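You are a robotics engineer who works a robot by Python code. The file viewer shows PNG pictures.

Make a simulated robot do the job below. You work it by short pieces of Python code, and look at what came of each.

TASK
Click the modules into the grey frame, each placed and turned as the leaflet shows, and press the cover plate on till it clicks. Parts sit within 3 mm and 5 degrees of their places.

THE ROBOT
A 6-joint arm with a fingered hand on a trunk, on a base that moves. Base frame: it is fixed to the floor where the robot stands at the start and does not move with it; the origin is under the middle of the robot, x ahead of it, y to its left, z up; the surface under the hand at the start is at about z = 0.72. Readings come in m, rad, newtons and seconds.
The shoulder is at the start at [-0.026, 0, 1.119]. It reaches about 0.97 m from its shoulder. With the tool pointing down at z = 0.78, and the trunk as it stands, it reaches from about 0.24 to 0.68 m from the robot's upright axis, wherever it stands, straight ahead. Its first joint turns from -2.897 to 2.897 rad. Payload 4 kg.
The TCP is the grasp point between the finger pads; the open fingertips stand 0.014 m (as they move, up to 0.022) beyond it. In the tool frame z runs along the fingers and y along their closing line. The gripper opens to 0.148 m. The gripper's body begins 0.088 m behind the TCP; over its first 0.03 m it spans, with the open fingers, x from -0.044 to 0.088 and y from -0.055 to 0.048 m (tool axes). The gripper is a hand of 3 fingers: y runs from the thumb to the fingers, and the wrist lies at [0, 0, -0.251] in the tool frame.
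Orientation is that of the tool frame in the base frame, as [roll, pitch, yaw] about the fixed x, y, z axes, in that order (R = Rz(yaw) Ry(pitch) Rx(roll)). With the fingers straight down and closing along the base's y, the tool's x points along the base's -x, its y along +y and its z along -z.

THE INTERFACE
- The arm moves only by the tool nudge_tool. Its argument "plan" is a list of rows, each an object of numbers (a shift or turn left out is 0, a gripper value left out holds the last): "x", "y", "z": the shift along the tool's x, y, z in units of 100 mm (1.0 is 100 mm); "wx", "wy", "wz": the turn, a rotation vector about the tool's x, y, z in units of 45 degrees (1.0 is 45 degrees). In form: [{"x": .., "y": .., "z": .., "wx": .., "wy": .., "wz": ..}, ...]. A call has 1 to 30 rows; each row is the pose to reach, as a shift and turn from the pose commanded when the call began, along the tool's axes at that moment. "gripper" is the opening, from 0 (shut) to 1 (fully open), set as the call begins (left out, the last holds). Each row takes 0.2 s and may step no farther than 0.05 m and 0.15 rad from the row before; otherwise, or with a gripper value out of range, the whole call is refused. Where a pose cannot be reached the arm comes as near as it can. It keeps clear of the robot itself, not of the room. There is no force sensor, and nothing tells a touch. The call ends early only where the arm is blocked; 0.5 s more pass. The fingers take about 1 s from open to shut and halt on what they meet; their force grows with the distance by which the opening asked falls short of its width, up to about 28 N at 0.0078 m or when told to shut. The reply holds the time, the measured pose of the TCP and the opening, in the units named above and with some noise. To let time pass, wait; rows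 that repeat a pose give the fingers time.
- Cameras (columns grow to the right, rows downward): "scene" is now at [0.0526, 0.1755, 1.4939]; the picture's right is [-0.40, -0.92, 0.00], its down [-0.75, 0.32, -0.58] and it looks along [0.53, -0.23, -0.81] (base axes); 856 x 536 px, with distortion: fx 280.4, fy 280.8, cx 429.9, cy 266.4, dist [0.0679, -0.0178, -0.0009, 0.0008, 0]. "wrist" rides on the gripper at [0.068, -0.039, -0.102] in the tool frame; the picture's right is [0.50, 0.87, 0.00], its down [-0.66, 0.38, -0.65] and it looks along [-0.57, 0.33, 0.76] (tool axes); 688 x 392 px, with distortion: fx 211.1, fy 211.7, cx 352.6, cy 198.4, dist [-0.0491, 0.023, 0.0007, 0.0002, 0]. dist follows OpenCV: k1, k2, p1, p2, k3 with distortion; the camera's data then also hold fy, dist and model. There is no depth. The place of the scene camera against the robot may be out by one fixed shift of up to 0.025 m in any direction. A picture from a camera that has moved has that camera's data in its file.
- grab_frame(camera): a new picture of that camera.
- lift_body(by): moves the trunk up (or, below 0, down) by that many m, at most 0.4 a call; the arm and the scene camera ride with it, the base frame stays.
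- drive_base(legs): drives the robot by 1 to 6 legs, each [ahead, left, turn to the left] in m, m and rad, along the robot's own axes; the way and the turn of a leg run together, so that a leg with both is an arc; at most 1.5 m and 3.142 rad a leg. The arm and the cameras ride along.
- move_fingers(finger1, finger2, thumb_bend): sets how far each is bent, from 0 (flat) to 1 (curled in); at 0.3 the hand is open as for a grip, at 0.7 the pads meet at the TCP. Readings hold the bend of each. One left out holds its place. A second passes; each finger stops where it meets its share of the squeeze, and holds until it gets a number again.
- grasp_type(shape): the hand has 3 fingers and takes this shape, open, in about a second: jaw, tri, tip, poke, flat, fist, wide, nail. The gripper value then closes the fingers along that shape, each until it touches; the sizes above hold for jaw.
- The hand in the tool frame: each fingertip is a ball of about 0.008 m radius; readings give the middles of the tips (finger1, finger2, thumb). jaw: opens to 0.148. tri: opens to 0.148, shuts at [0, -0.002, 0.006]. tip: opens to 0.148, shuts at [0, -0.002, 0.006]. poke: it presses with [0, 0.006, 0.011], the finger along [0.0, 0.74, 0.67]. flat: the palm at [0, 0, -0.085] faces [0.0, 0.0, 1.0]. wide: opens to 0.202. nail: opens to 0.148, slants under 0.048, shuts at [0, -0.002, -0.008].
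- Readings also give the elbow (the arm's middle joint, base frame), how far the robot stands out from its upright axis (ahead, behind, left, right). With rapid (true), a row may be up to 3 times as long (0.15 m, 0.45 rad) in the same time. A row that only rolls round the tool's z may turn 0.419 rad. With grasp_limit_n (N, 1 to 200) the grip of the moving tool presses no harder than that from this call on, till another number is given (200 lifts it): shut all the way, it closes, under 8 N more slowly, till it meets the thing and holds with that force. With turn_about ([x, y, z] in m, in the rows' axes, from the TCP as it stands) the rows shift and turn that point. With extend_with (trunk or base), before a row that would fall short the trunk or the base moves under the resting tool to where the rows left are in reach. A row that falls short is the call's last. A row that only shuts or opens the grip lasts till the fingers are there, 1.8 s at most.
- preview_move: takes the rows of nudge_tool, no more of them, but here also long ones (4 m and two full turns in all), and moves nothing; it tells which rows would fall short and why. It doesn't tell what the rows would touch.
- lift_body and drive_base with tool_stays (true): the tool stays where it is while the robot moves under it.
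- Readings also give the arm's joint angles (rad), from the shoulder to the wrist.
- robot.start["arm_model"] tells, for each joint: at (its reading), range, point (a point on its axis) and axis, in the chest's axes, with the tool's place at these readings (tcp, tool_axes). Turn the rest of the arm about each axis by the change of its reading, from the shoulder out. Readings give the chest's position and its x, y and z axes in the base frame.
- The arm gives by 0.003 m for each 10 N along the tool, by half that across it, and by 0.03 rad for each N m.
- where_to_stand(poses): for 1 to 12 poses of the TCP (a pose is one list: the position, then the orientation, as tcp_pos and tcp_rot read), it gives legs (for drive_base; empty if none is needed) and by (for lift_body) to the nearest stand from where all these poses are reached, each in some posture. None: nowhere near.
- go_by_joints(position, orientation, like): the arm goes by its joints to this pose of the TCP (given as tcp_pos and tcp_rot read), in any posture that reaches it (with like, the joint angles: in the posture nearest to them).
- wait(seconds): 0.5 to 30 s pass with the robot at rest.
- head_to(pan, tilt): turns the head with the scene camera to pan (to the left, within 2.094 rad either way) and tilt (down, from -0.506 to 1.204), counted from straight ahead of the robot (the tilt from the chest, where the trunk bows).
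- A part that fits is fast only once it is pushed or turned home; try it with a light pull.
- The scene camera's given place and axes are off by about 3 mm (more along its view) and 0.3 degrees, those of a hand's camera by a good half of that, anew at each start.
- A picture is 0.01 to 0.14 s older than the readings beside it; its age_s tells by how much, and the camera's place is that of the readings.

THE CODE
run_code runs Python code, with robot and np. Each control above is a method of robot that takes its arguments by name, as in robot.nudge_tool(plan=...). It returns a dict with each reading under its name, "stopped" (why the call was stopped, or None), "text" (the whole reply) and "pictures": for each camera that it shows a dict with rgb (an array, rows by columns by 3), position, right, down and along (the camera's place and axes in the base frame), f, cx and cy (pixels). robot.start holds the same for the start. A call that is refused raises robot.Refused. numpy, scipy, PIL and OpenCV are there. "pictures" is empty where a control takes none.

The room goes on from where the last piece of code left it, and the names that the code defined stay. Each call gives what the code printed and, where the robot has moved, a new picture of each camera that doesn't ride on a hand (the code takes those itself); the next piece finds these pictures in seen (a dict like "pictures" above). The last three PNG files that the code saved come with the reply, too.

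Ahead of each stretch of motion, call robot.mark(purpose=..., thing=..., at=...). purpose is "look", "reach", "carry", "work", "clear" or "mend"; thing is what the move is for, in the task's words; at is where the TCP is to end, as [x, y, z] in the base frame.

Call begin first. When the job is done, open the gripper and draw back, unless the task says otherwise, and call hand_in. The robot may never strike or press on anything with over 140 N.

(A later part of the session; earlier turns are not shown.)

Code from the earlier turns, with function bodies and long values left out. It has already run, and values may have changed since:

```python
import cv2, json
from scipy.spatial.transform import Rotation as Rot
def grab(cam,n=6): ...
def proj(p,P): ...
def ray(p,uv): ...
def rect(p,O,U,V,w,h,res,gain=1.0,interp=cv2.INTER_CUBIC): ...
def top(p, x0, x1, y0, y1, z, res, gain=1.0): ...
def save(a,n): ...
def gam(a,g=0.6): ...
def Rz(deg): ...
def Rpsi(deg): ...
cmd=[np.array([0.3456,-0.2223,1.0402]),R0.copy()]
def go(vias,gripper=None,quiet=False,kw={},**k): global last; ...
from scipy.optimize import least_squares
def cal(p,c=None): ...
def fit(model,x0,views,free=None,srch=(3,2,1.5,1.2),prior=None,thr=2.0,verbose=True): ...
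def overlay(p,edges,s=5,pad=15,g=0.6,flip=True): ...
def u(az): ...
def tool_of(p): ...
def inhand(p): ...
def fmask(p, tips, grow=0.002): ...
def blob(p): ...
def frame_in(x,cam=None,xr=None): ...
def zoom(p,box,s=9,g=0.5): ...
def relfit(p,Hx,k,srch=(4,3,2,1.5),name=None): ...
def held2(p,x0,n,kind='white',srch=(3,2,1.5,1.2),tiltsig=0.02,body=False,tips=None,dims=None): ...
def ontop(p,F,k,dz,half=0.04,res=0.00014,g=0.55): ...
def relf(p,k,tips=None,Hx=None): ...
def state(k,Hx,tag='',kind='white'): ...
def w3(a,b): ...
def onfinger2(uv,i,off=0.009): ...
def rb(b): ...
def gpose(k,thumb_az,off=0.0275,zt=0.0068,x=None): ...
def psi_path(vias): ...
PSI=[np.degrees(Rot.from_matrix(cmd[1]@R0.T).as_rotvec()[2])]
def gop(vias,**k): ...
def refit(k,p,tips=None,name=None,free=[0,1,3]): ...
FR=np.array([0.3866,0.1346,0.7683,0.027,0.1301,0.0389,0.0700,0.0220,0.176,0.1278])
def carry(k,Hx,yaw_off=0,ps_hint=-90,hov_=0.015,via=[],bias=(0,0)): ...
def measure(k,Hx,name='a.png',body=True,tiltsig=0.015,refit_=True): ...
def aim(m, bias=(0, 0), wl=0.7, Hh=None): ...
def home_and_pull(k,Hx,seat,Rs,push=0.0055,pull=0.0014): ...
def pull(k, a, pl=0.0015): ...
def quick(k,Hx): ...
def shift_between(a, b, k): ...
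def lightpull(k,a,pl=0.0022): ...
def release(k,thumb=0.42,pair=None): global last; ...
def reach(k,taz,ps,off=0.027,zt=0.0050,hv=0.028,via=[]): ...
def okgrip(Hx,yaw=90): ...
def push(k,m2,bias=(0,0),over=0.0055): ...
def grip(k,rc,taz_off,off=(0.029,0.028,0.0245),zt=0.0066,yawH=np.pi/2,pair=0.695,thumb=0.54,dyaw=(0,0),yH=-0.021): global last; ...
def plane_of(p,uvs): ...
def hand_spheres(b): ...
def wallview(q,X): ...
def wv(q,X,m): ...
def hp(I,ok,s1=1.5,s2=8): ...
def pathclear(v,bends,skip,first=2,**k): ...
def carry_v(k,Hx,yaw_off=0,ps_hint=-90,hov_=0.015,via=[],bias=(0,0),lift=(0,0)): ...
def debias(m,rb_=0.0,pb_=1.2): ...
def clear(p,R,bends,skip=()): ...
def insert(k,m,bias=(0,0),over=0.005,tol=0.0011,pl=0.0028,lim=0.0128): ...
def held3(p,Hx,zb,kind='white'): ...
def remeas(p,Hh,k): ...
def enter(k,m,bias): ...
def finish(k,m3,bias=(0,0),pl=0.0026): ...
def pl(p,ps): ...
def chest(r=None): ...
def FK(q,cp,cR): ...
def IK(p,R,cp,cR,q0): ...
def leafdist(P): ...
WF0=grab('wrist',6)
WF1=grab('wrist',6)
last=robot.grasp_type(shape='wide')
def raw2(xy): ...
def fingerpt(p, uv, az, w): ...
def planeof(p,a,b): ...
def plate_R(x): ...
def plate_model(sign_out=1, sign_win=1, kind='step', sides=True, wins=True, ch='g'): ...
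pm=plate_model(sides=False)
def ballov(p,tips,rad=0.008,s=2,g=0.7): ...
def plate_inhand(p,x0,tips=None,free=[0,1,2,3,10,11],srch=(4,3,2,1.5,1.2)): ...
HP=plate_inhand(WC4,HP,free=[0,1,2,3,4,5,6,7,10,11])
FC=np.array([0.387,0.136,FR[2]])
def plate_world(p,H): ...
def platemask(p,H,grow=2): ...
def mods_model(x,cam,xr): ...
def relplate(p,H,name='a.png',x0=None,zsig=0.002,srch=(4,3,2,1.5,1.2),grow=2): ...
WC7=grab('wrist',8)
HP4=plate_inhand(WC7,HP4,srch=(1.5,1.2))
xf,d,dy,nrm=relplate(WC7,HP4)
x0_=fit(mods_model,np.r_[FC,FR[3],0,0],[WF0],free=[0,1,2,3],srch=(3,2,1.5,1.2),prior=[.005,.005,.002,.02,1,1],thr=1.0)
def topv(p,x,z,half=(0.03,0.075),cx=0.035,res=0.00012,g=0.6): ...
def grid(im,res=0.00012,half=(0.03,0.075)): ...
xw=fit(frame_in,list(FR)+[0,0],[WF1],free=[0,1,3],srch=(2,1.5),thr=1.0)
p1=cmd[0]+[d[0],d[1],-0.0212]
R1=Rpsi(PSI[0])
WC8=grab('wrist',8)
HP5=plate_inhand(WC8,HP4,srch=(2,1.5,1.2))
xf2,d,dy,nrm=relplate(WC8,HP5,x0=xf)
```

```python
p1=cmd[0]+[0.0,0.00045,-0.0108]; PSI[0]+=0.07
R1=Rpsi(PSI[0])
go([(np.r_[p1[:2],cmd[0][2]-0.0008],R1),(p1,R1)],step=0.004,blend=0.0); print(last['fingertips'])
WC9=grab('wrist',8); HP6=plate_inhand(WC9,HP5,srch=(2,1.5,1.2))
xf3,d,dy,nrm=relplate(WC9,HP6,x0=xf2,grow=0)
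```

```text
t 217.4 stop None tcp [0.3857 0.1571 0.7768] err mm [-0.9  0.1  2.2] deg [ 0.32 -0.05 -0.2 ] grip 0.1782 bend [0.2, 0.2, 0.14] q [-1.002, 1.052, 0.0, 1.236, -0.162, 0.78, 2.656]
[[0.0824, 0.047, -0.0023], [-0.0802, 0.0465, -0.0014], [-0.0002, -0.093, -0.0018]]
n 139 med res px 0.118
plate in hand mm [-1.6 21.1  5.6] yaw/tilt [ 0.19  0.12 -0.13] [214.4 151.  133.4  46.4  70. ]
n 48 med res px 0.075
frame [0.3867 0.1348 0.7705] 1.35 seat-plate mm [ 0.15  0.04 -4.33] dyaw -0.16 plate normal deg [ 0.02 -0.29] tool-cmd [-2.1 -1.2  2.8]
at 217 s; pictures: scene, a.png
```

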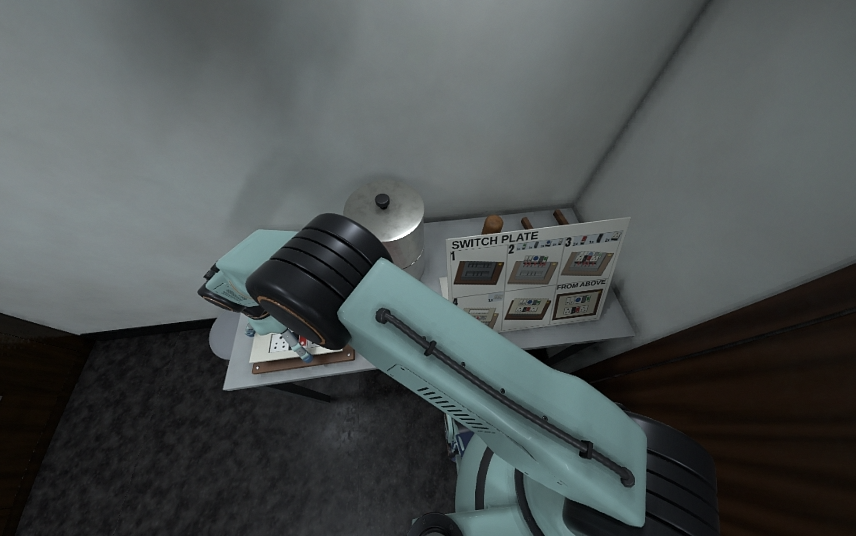

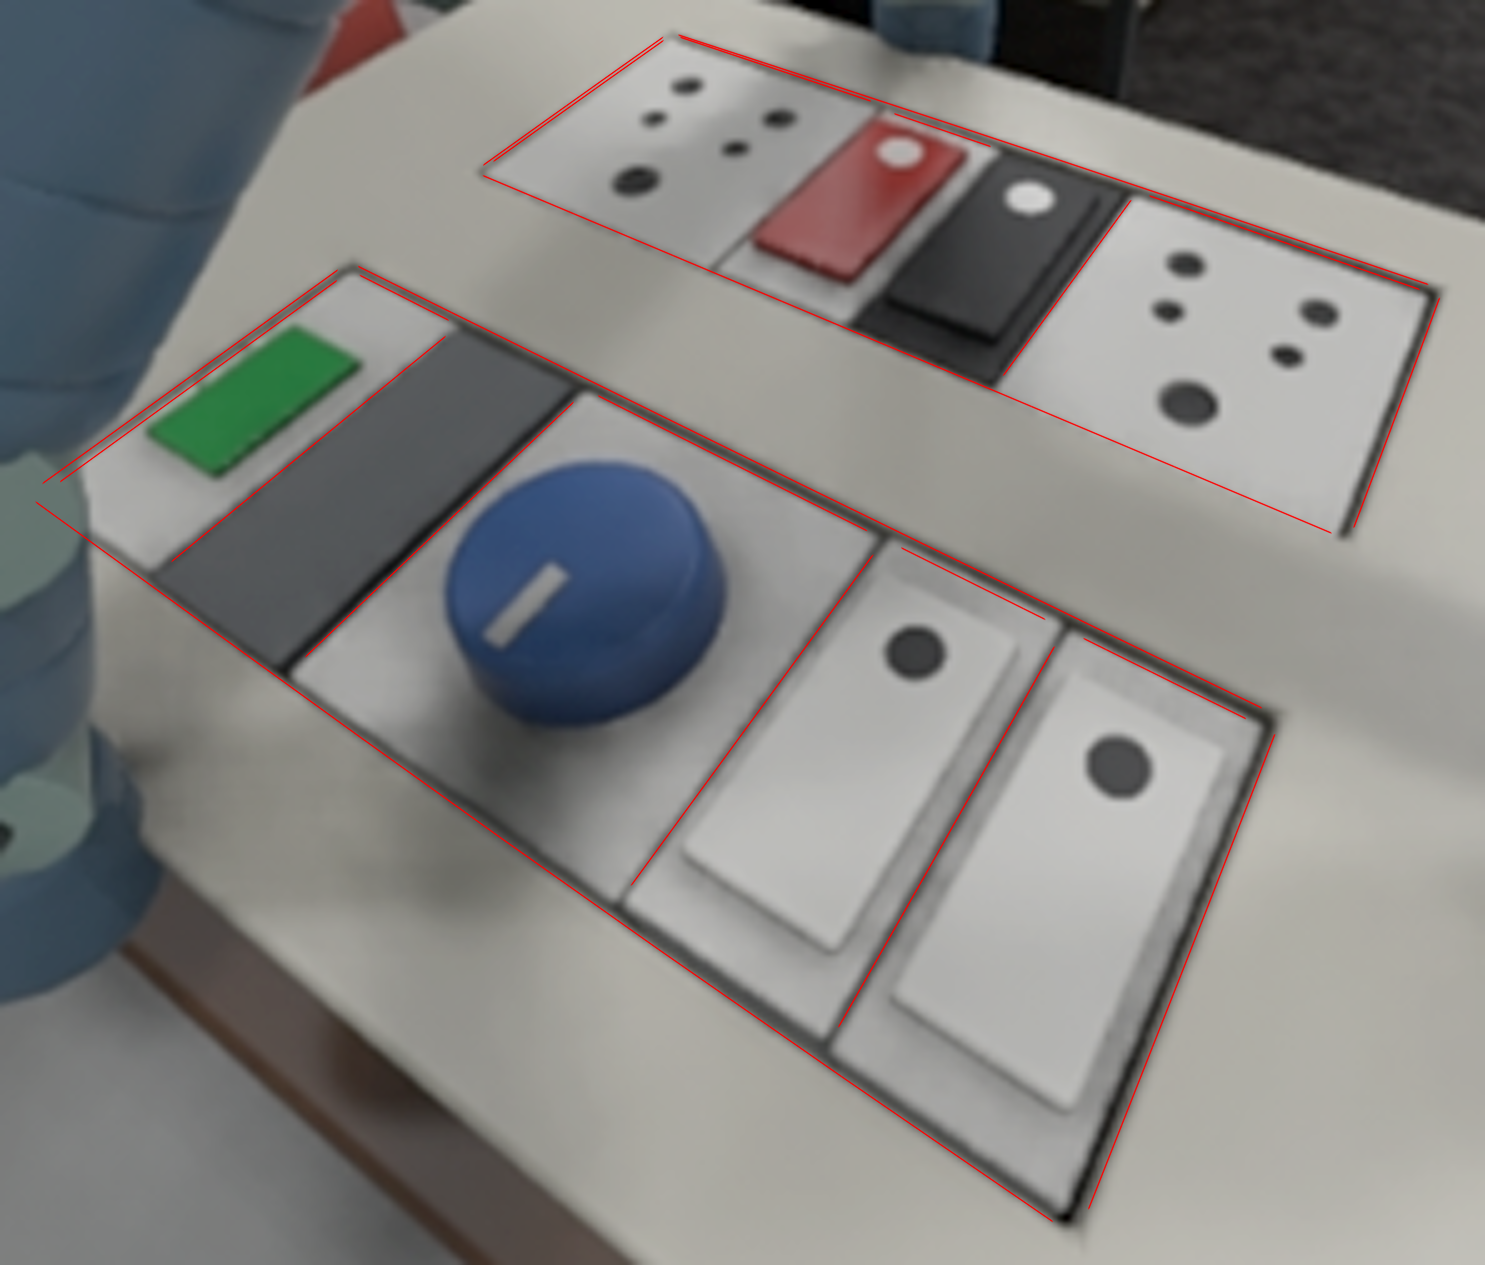

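```python
def blob(p,uv,sign,rad):
    g=p['rgb'].astype(float).mean(2) if sign<0 else p['rgb'][...,2].astype(float); uv=np.array(uv,float)
    for _ in range(4):
        x0,y0=np.round(uv).astype(int); R_=int(rad+2); Y,X=np.mgrid[y0-R_:y0+R_+1,x0-R_:x0+R_+1]; w=g[Y,X]*sign
        ins=np.hypot(X-uv[0],(Y-uv[1]))<=rad; hi=w[ins].max(); lo=np.percentile(w[ins],30)
        ww=np.clip((w-lo)/(hi-lo)-0.3,0,0.4)*ins; uv=np.array([(ww*X).sum(),(ww*Y).sum()])/ww.sum()
    return uv
# features of the module tops (rectified picture coordinates -> frame coordinates)
q9=cal(WC9); RF=Rz(np.degrees(xf3[3]))
guess=[([0.035-0.0103,0.055,0.0144],-1,9),([0.035-0.0103,0.033,0.0144],-1,8.5),([-0.035-0.0103,0.011,0.0144],1,6.5),([-0.035-0.0103,-0.011,0.0144],1,6),([-0.035+0.0115,0.044,0.0123],-1,8),([-0.035+0.0115,-0.044,0.0123],-1,6.5),([-0.035-0.012,0.044+0.0095,0.0123],-1,5.5),([-0.035-0.012,0.044-0.0095,0.0123],-1,5.5),([-0.035-0.012,-0.044+0.0095,0.0123],-1,5),([-0.035-0.012,-0.044-0.0095,0.0123],-1,4.5)]
FE=[]
for L_,s_,r_ in guess:
    uv0=proj(q9,xf3[:3]+RF@np.array(L_)).ravel(); uv=blob(WC9,uv0,s_,r_); v_=ray(q9,uv)[0]; X=q9['position']+v_*(xf3[2]+L_[2]-q9['position'][2])/v_[2]
    FE.append((RF.T@(X-xf3[:3]),s_,r_)); print(np.round(uv-uv0,1),np.round(FE[-1][0]*1e3,1))
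def modpose(p,x0,free=[0,1,2,3,4,5]):
    q=cal(p); x=np.array(x0,float); Ls=np.array([f[0] for f in FE])
    W=lambda x:x[:3]+Ls@(Rot.from_rotvec([x[4],x[5],0]).as_matrix()@Rz(np.degrees(x[3]))).T
    for it in range(3):
        obs=np.array([blob(p,uv,f[1],f[2]) for uv,f in zip(proj(q,W(x)),FE)])
        def f(z):
            y=x.copy(); y[free]=z; return np.r_[(proj(q,W(y))-obs).ravel(),y[4:]/0.004*0.1]
        s=least_squares(f,x[free],x_scale=1e-3,loss='cauchy',f_scale=0.3); x[free]=s.x
    return x,np.abs(s.fun[:-2]).mean()
pmo=plate_model(sides=False,wins=False)
def plate_state(H,xf,name='a.png'):
    p=grab('wrist',8); q=inhand(p); q['mask']=fmask(p,last['fingertips'],0.001)
    H=fit(pm,H,[q],free=[0,1,2,3,10,11],srch=(3,2,1.5,1.2),thr=1.0,verbose=False) if H[2]>-1 else H
    x,res=modpose(p,xf); C,Rm=plate_world(p,H); Rf=Rot.from_rotvec([x[4],x[5],0]).as_matrix()@Rz(np.degrees(x[3]))
    c=Rf.T@(C-x[:3]); n=Rf.T@Rm[:,2]; t=tool_of(p)[0]
    print('plate top over frame',np.round(c*1e3,2),'tilt',np.round(np.degrees(n[:2]),2),'in hand',np.round(H[:3]*1e3,1),'hand over frame',round((t[2]-x[2])*1e3,2),'minus cmd',round((t[2]-x[2]-cmd[0][2]+FR[2])*1e3,2),'res',round(res,2))
    return p,H,x
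s0=plate_state(HP6,xf3)
robot.mark(purpose="work",thing="cover plate",at=list(cmd[0]-[0,0,0.005]))
go([(cmd[0]-[0,0,0.0118],cmd[1])],step=0.004); print(last['fingertips'])
xg=s0[2].copy()
s1=plate_state(s0[1],xg)
save(zoom(s1[0],(180,10,560,310),4,0.7),'a.png')
```

```text
[-0.1  0.1] [24.6 55.  14.4]
[-0.5  1.1] [24.1 32.9 14.4]
[0.6 0.5] [-45.5  10.4  14.4]
[-0.   1.1] [-46.5 -11.7  14.4]
[ 0.8 -1.4] [-22.2  44.   12.3]
[ 0.5 -1.4] [-22.  -43.2  12.3]
[ 0.8 -0.9] [-45.9  53.3  12.3]
[ 0.6 -1. ] [-45.8  34.5  12.3]
[ 0.5 -0.8] [-45.9 -34.1  12.3]
[ 0.2 -1. ] [-45.8 -52.7  12.3]
plate top over frame [-0.14 -0.04 12.32] tilt [ 0.03 -0.31] in hand [-1.6 21.1  5.6] hand over frame 6.88 minus cmd 0.56 res 0.0
t 218.7 stop None tcp [0.3864 0.1575 0.7704] err mm [-0.2  0.5  7.6] deg [ 0.15  0.   -0.26] grip 0.1769 bend [0.2, 0.2, 0.16] q [-1.0, 1.07, 0.0, 1.22, -0.164, 0.782, 2.656]
[[0.0817, 0.0461, -0.0028], [-0.0802, 0.0465, -0.0014], [0.0003, -0.0929, -0.0019]]
plate top over frame [0.01 0.21 6.81] tilt [0.43 0.24] in hand [-1.6 20.6  6.4] hand over frame 0.45 minus cmd 5.93 res 0.09
at 219 s; pictures: scene, a.png
```

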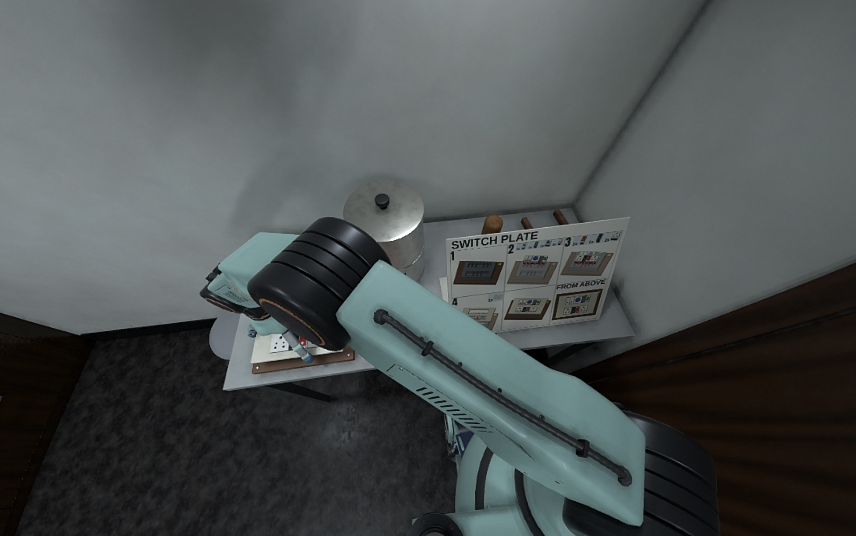

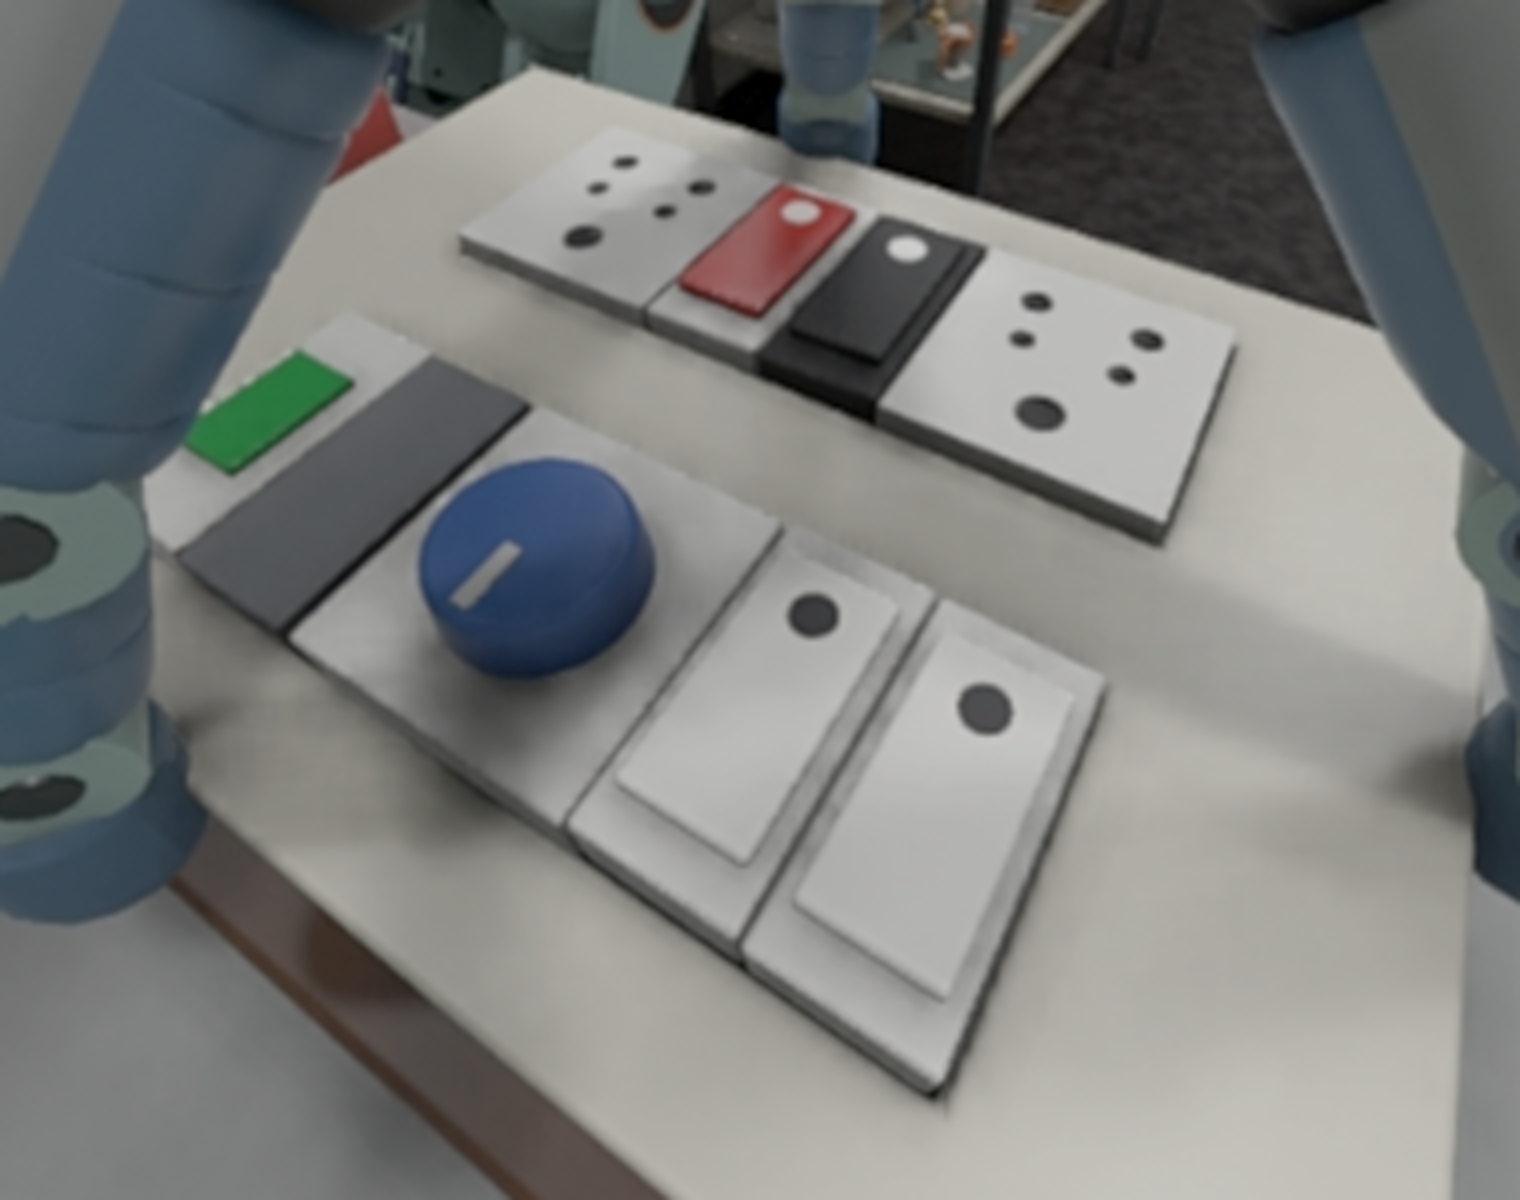

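```python
def walls_model(x,cam,xr):
    R=plate_R(x); C=np.array(x[:3]); cl=plate_R(xr).T@(cam-np.array(xr[:3])); E=[]
    for sw in(1,-1):
        c0=sw*x[8]/2
        for a,s in((0,1),(0,-1),(1,1),(1,-1)):
            h=[x[7]/2,x[6]/2]; m_=np.array([c0,0,0.]); m_[a]+=s*h[a]; d_=np.zeros(3); d_[1-a]=h[1-a]-0.006
            if (cl[a]-m_[a])*s<-0.02:
                N=np.array([0,0,1.]); E.append((C+R@(m_-d_-[0,0,x[9]]),C+R@(m_+d_-[0,0,x[9]]),R@N,'step','g',20 if a==0 else 6))
    return E
for P_,H_ in((WC7,HP4),(WC8,HP5)):
    q=inhand(P_); q['mask']=fmask(P_,last['fingertips'],0.001)
    x=fit(walls_model,H_,[q],free=[9],srch=(2,1.5,1.2),thr=1.5); print('thickness',x[9]*1e3)
def vis_model(x,cam,xr):
    # outer edges and the window edges on the camera's side only
    E=pm(x,cam,xr); cl=plate_R(xr).T@(cam-np.array(xr[:3])); out=E[:4]; i=4
    for sw in(1,-1):
        for a,s in((0,1),(0,-1),(1,1),(1,-1)):
            pos=(sw*xr[8]/2 if a==0 else 0)+s*[xr[7]/2,xr[6]/2][a]
            if (cl[a]-pos)*s>0.003: out.append(E[i])
            i+=1
    return out
def plate_state(H,xf,p=None):
    p=p or grab('wrist',8); q=inhand(p); q['mask']=fmask(p,last['fingertips'],0.001)
    H0=H.copy()
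    H=fit(vis_model,H,[q],free=[0,1,2,3,10,11],srch=(2,1.5,1.2),prior=[.003]*3+[.02]+[1]*6+[.01,.01],thr=1.0,verbose=False)
    x,res=modpose(p,xf); C,Rm=plate_world(p,H); Rf=Rot.from_rotvec([x[4],x[5],0]).as_matrix()@Rz(np.degrees(x[3]))
    c=Rf.T@(C-x[:3]); n=Rf.T@Rm[:,2]; t=tool_of(p)[0]
    print('plate top over frame',np.round(c*1e3,2),'tilt',np.round(np.degrees(n[:2]),2),'in hand',np.round(H[:3]*1e3,1),'hand over frame',round((t[2]-x[2])*1e3,2),'minus cmd',round((t[2]-x[2]-cmd[0][2]+FR[2])*1e3,2),'res',round(res,2))
    return p,H,x
_=plate_state(s0[1],s0[2],s0[0]); s1=plate_state(s1[1],s1[2],s1[0]); s1b=plate_state(s1[1],s1[2])
q=inhand(s1[0]); save(overlay(q,vis_model(s1[1],cal(q)['position'],s1[1]),3,8,0.7),'a.png')
SC2=grab('scene',8); save(cv2.resize(gam(SC2['rgb'][300:390,225:375],0.7),None,fx=9,fy=9,interpolation=cv2.INTER_CUBIC),'b.png')
```

```text
n 40 med res px 0.316
thickness 7.534775460675578
n 46 med res px 0.196
thickness 7.304661913624209
plate top over frame [-0.1   0.11 11.84] tilt [ 0.37 -0.41] in hand [-1.7 20.9  5.1] hand over frame 6.88 minus cmd 12.36 res 0.0
plate top over frame [ 0.02 -0.15  6.81] tilt [0.42 0.18] in hand [-1.6 21.   6.4] hand over frame 0.45 minus cmd 5.93 res 0.09
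plate top over frame [ 0.01 -0.15  6.82] tilt [0.42 0.18] in hand [-1.6 21.   6.4] hand over frame 0.46 minus cmd 5.93 res 0.09
at 219 s; pictures: a.png, b.png
```

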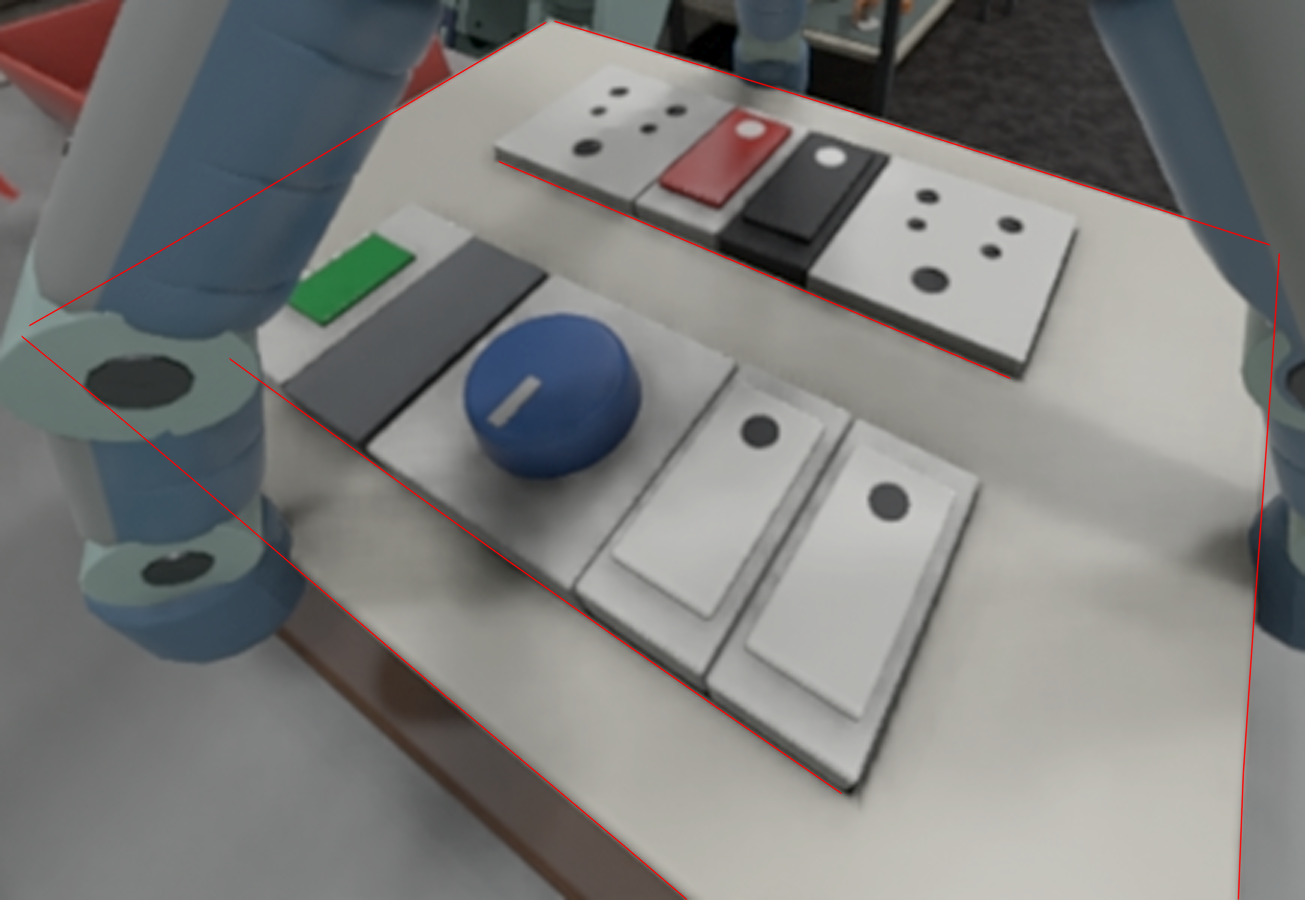

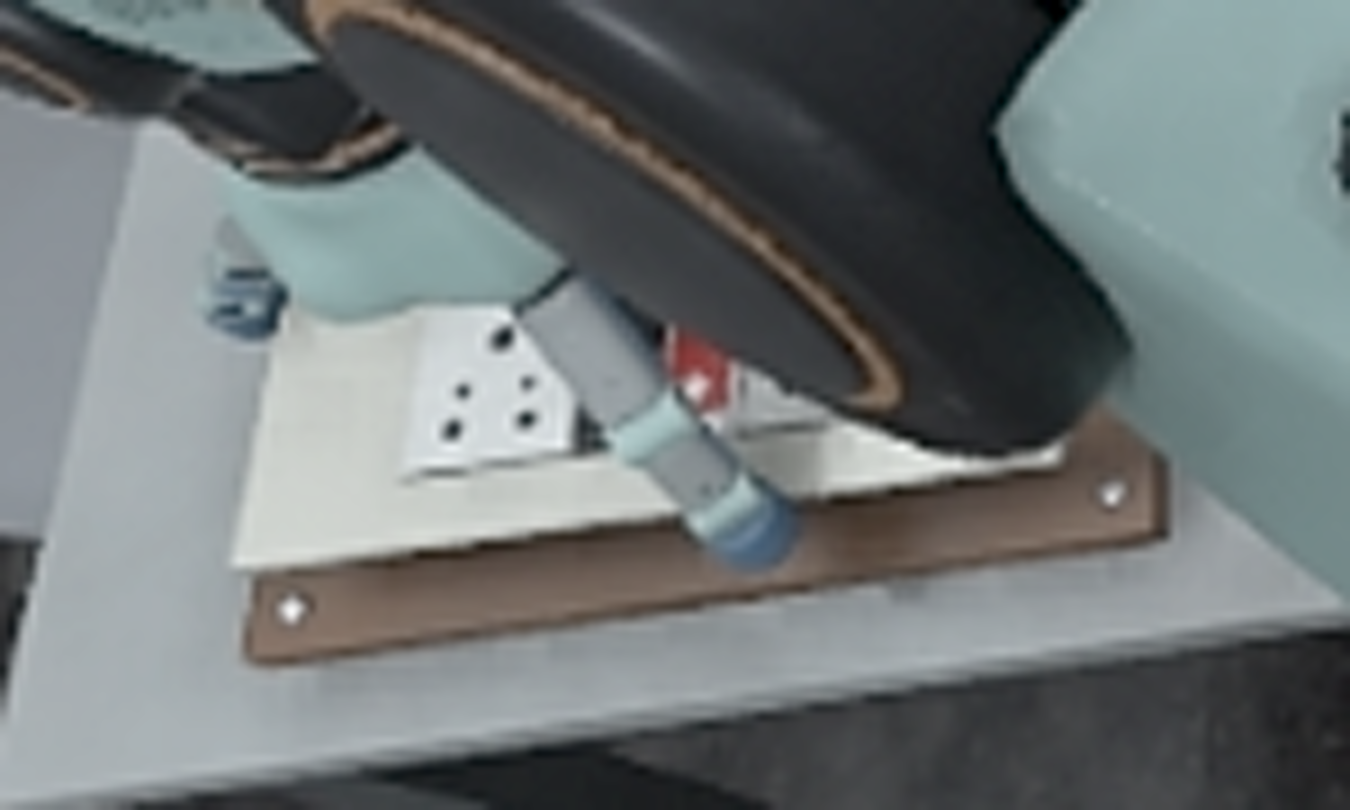

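```python
go([(cmd[0]-[0,0,0.004],cmd[1])],step=0.004); print(last['fingertips'])
s2=plate_state(s1[1],s1[2])
```

```text
t 219.4 stop None tcp [0.3872 0.1564 0.7699] err mm [ 0.6 -0.6 11.1] deg [-0.2  -0.18 -0.26] grip 0.1784 bend [0.2, 0.2, 0.16] q [-1.002, 1.077, 0.0, 1.211, -0.168, 0.789, 2.66]
[[0.082, 0.0477, -0.0037], [-0.0813, 0.0484, -0.0032], [0.0005, -0.0921, -0.0022]]
plate top over frame [ 0.03 -0.13  6.86] tilt [0.43 0.2 ] in hand [-1.3 21.2  7.6] hand over frame -0.74 minus cmd 8.74 res 0.08
at 219 s; pictures: scene
```

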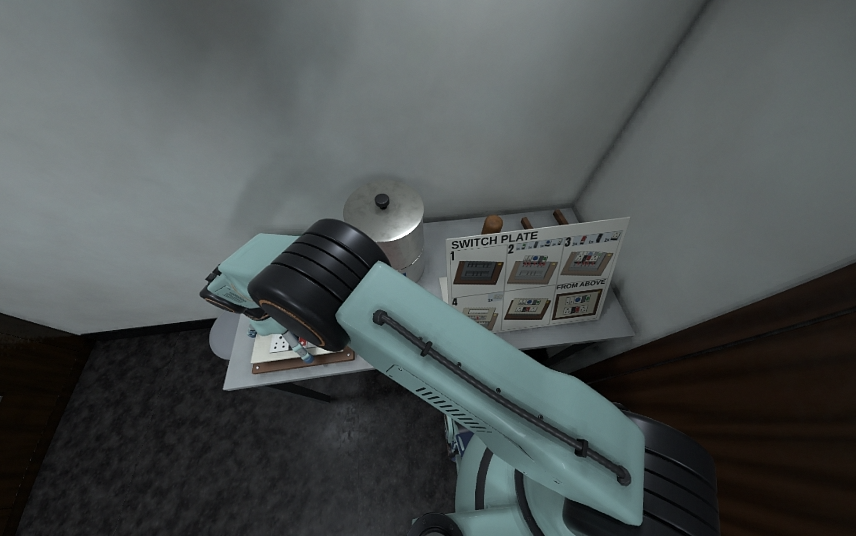

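```python
go([(np.r_[cmd[0][:2],FR[2]+0.0025],cmd[1])],step=0.004); print(last['fingertips'])
s3=plate_state(s1[1],s1[2])
save(zoom(s3[0],(180,10,560,310),4,0.7),'a.png')
```

```text
t 220.4 stop None tcp [0.3864 0.1572 0.771 ] err mm [-0.2  0.2  0.2] deg [-0.2  -0.06 -0.26] grip 0.177 bend [0.2, 0.21, 0.16] q [-1.002, 1.066, 0.0, 1.222, -0.168, 0.787, 2.66]
[[0.0825, 0.0458, -0.0017], [-0.0808, 0.0457, -0.0014], [0.0003, -0.092, -0.0009]]
plate top over frame [ 0.03 -0.13  6.85] tilt [0.43 0.2 ] in hand [-1.6 21.3  5.7] hand over frame 1.11 minus cmd -1.39 res 0.07
at 220 s; pictures: scene, a.png
```

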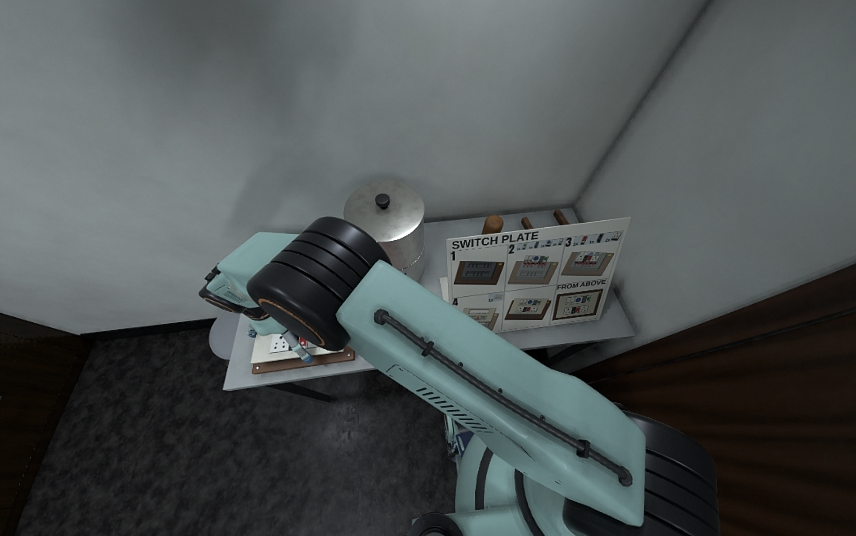

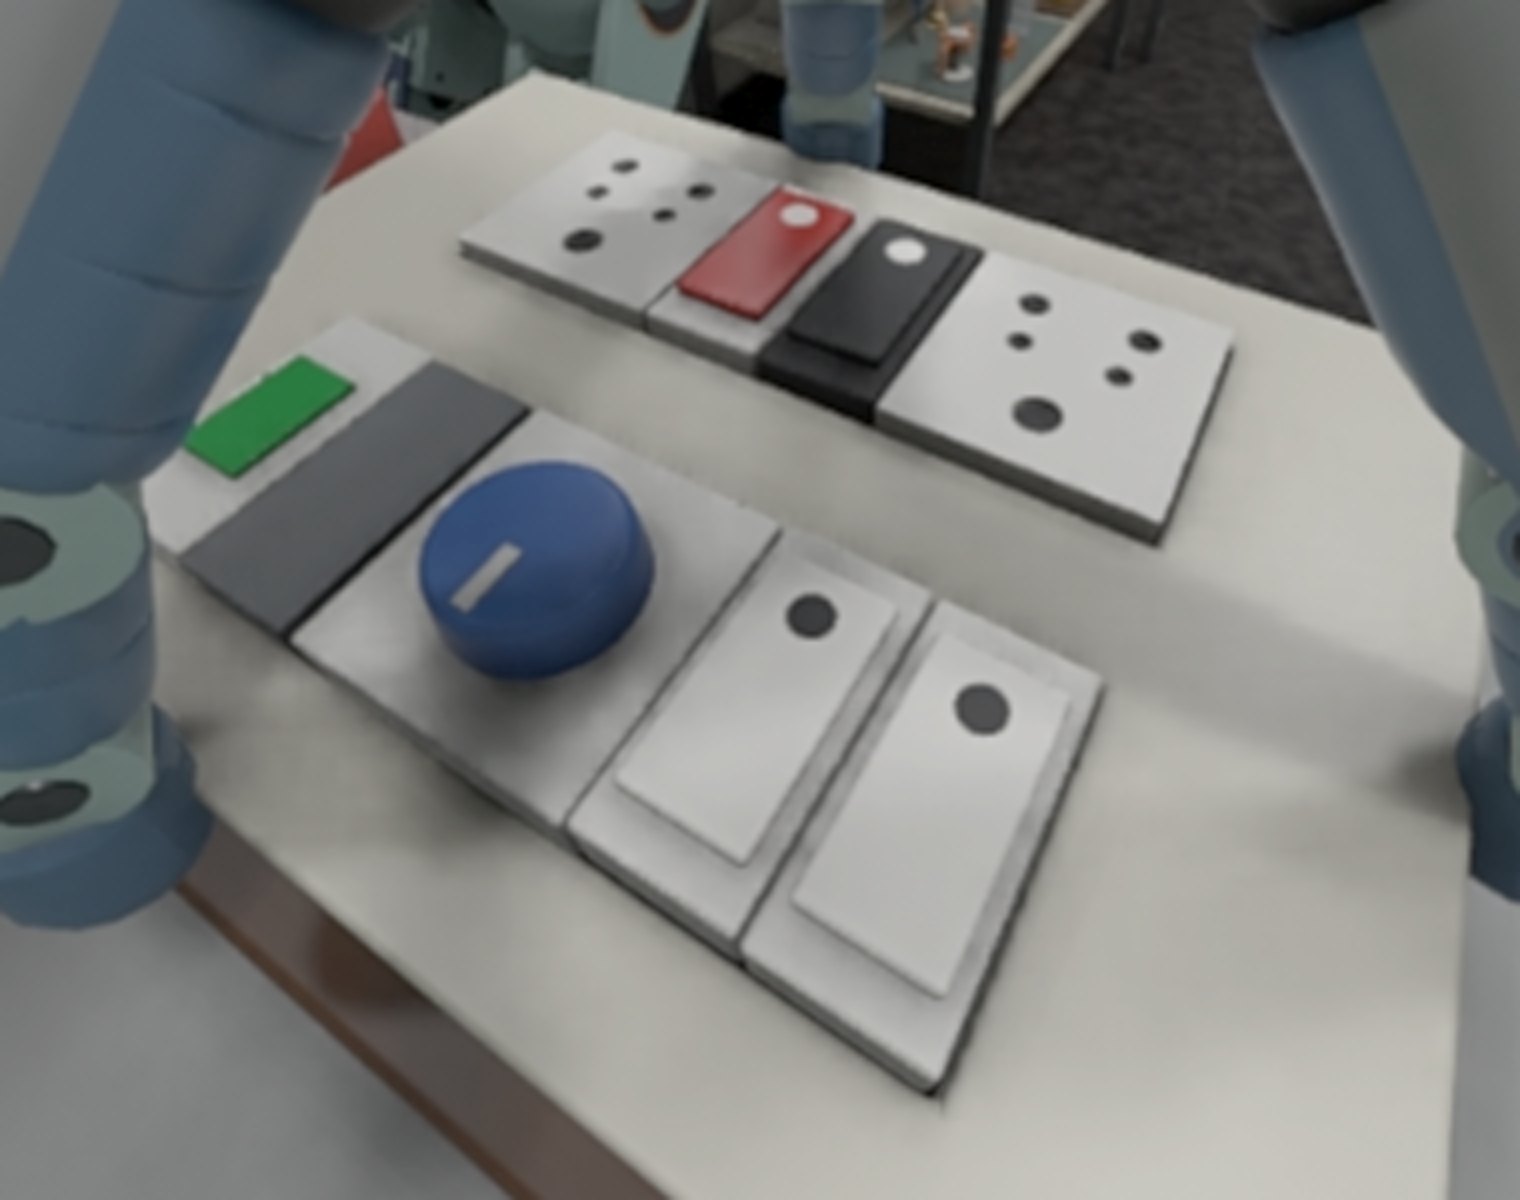

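```python
E_=np.array([0.395,0.16,0.99])
robot.mark(purpose="clear",thing="cover plate",at=list(E_))
go([(cmd[0]-[0,0,0.0015],cmd[1])],gripper=1.0,nmin=2); print(last['fingertips'])
if abs(last['fingertips'][0][0])>0.088 and abs(last['fingertips'][1][0])>0.088 and last['fingertips'][2][1]<-0.10:
    go([(cmd[0]+[0,0,0.05],cmd[1]),(E_,cmd[1])],step=0.042,blend=0.02)
    WE=grab('wrist',10); SE=grab('scene',10)
    save(gam(top(WE,0.28,0.50,0.0,0.27,0.780,0.00025,1.0),0.8),'a.png')
```

```text
t 222.0 stop None tcp [0.3859 0.1566 0.771 ] err mm [-0.7 -0.4  1.7] deg [ 0.26 -0.05 -0.2 ] grip 0.2004 bend [0.06, 0.04, 0.0] q [-1.0, 1.063, 0.0, 1.234, -0.164, 0.773, 2.656]
[[0.0931, 0.0546, -0.011], [-0.0952, 0.0553, -0.0119], [0.0007, -0.1092, -0.0139]]
t 223.9 stop None tcp [0.3937 0.1594 0.9924] err mm [-1.3 -0.6  2.4] deg [ 0.44 -0.05 -0.26] grip 0.2004 bend [0.06, 0.04, 0.0] q [-1.033, 0.744, 0.0, 1.171, -0.127, 1.152, 2.623]
at 224 s; pictures: scene, a.png
```

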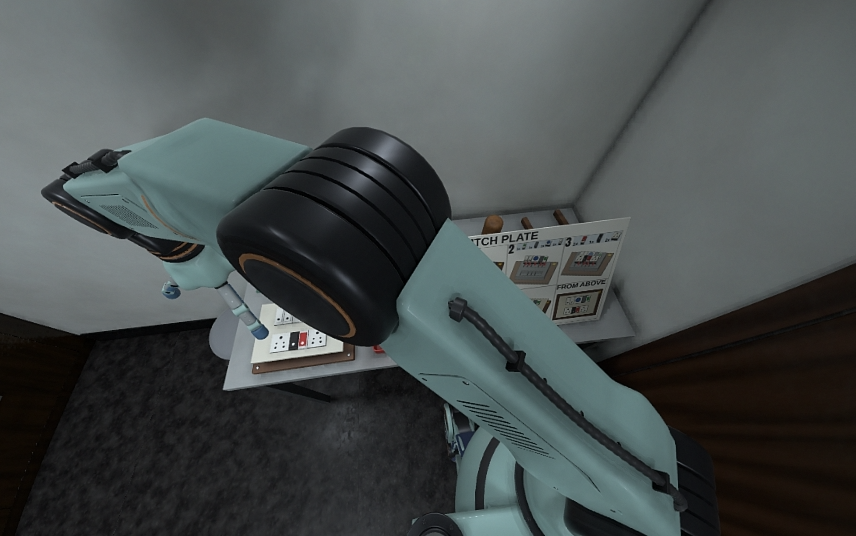

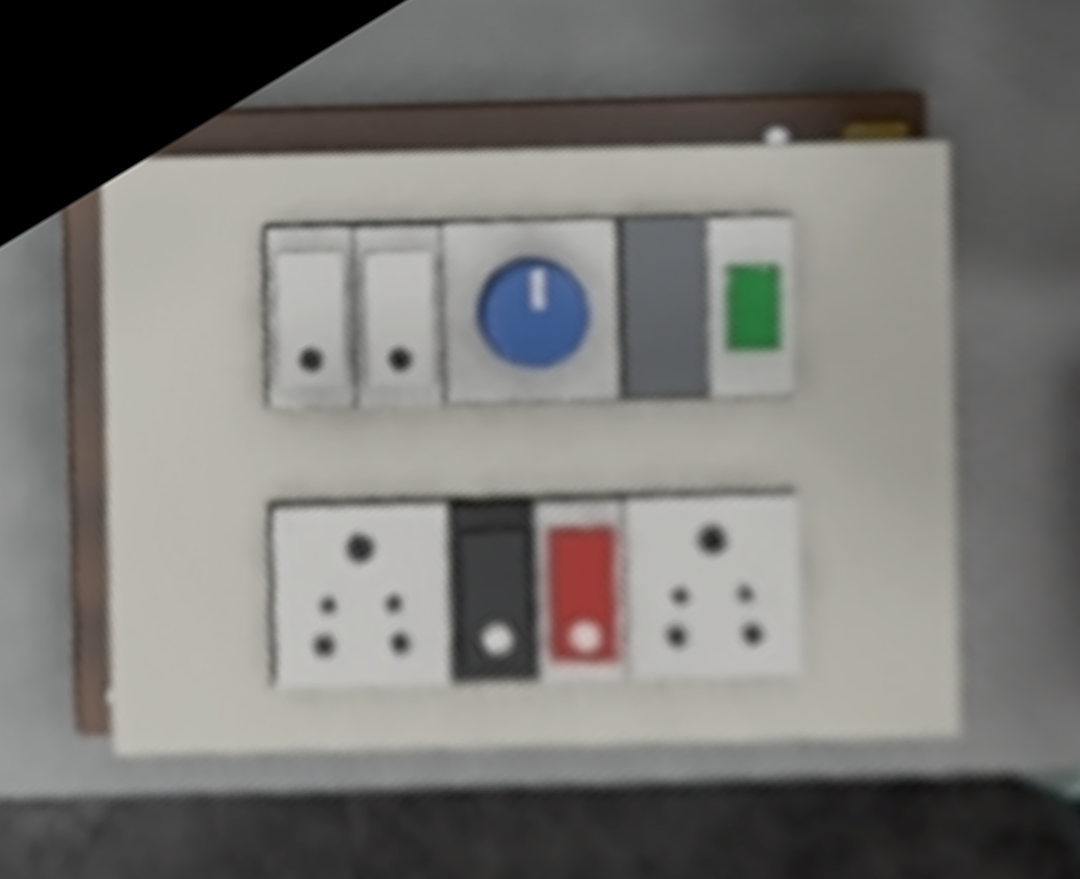

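```python
SE=grab('scene',30)
src=np.float32([[553,291],[607,283],[601,319],[551,323]]); dst=np.float32([[0,0],[900,0],[900,640],[0,640]])
a_=cv2.warpPerspective(SE['rgb'],cv2.getPerspectiveTransform(src,dst),(900,640),flags=cv2.INTER_LANCZOS4)
b_=cv2.resize(gam(top(WE,0.29,0.48,0.0,0.27,0.780,0.0003,1.0),0.8),(900,640))
save(np.vstack([gam(a_,0.7),b_]),'a.png')
save(zoom(WE,(0,0,688,392),2,0.7),'b.png')
xe=fit(plate_model(sides=False,wins=False,kind='abs'),np.r_[0.387,0.136,0.776,FR[3],HP[4:10],0,0],[WE],free=[0,1,2,3],srch=(3,2,1.5),thr=1.0); print(np.round(xe[:3],4),np.degrees(xe[3]))
```

```text
n 117 med res px 0.082
[0.3869 0.1349 0.7767] 1.3603023497103501
at 224 s; pictures: a.png, b.png
```

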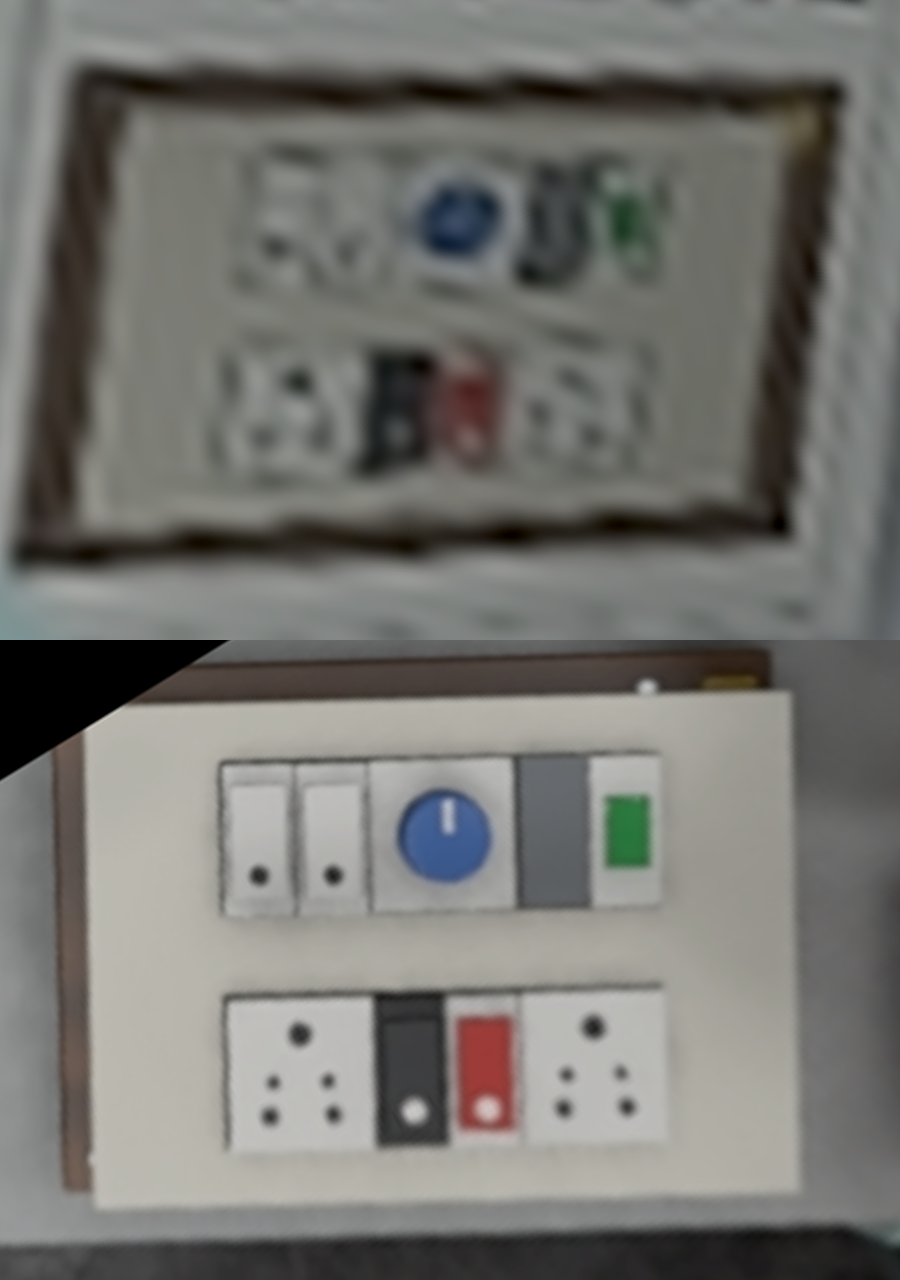

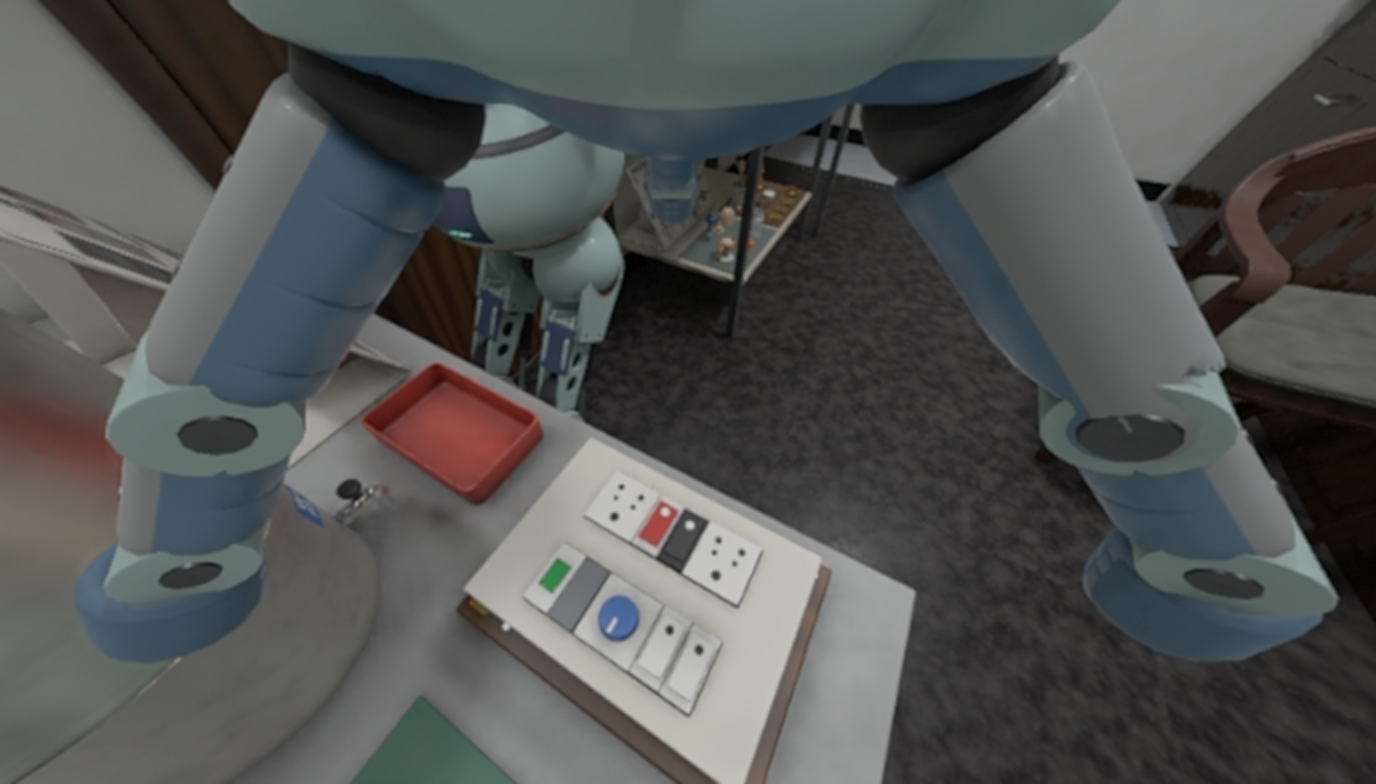

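Request:
hand_in()

```text
Handed in.
```

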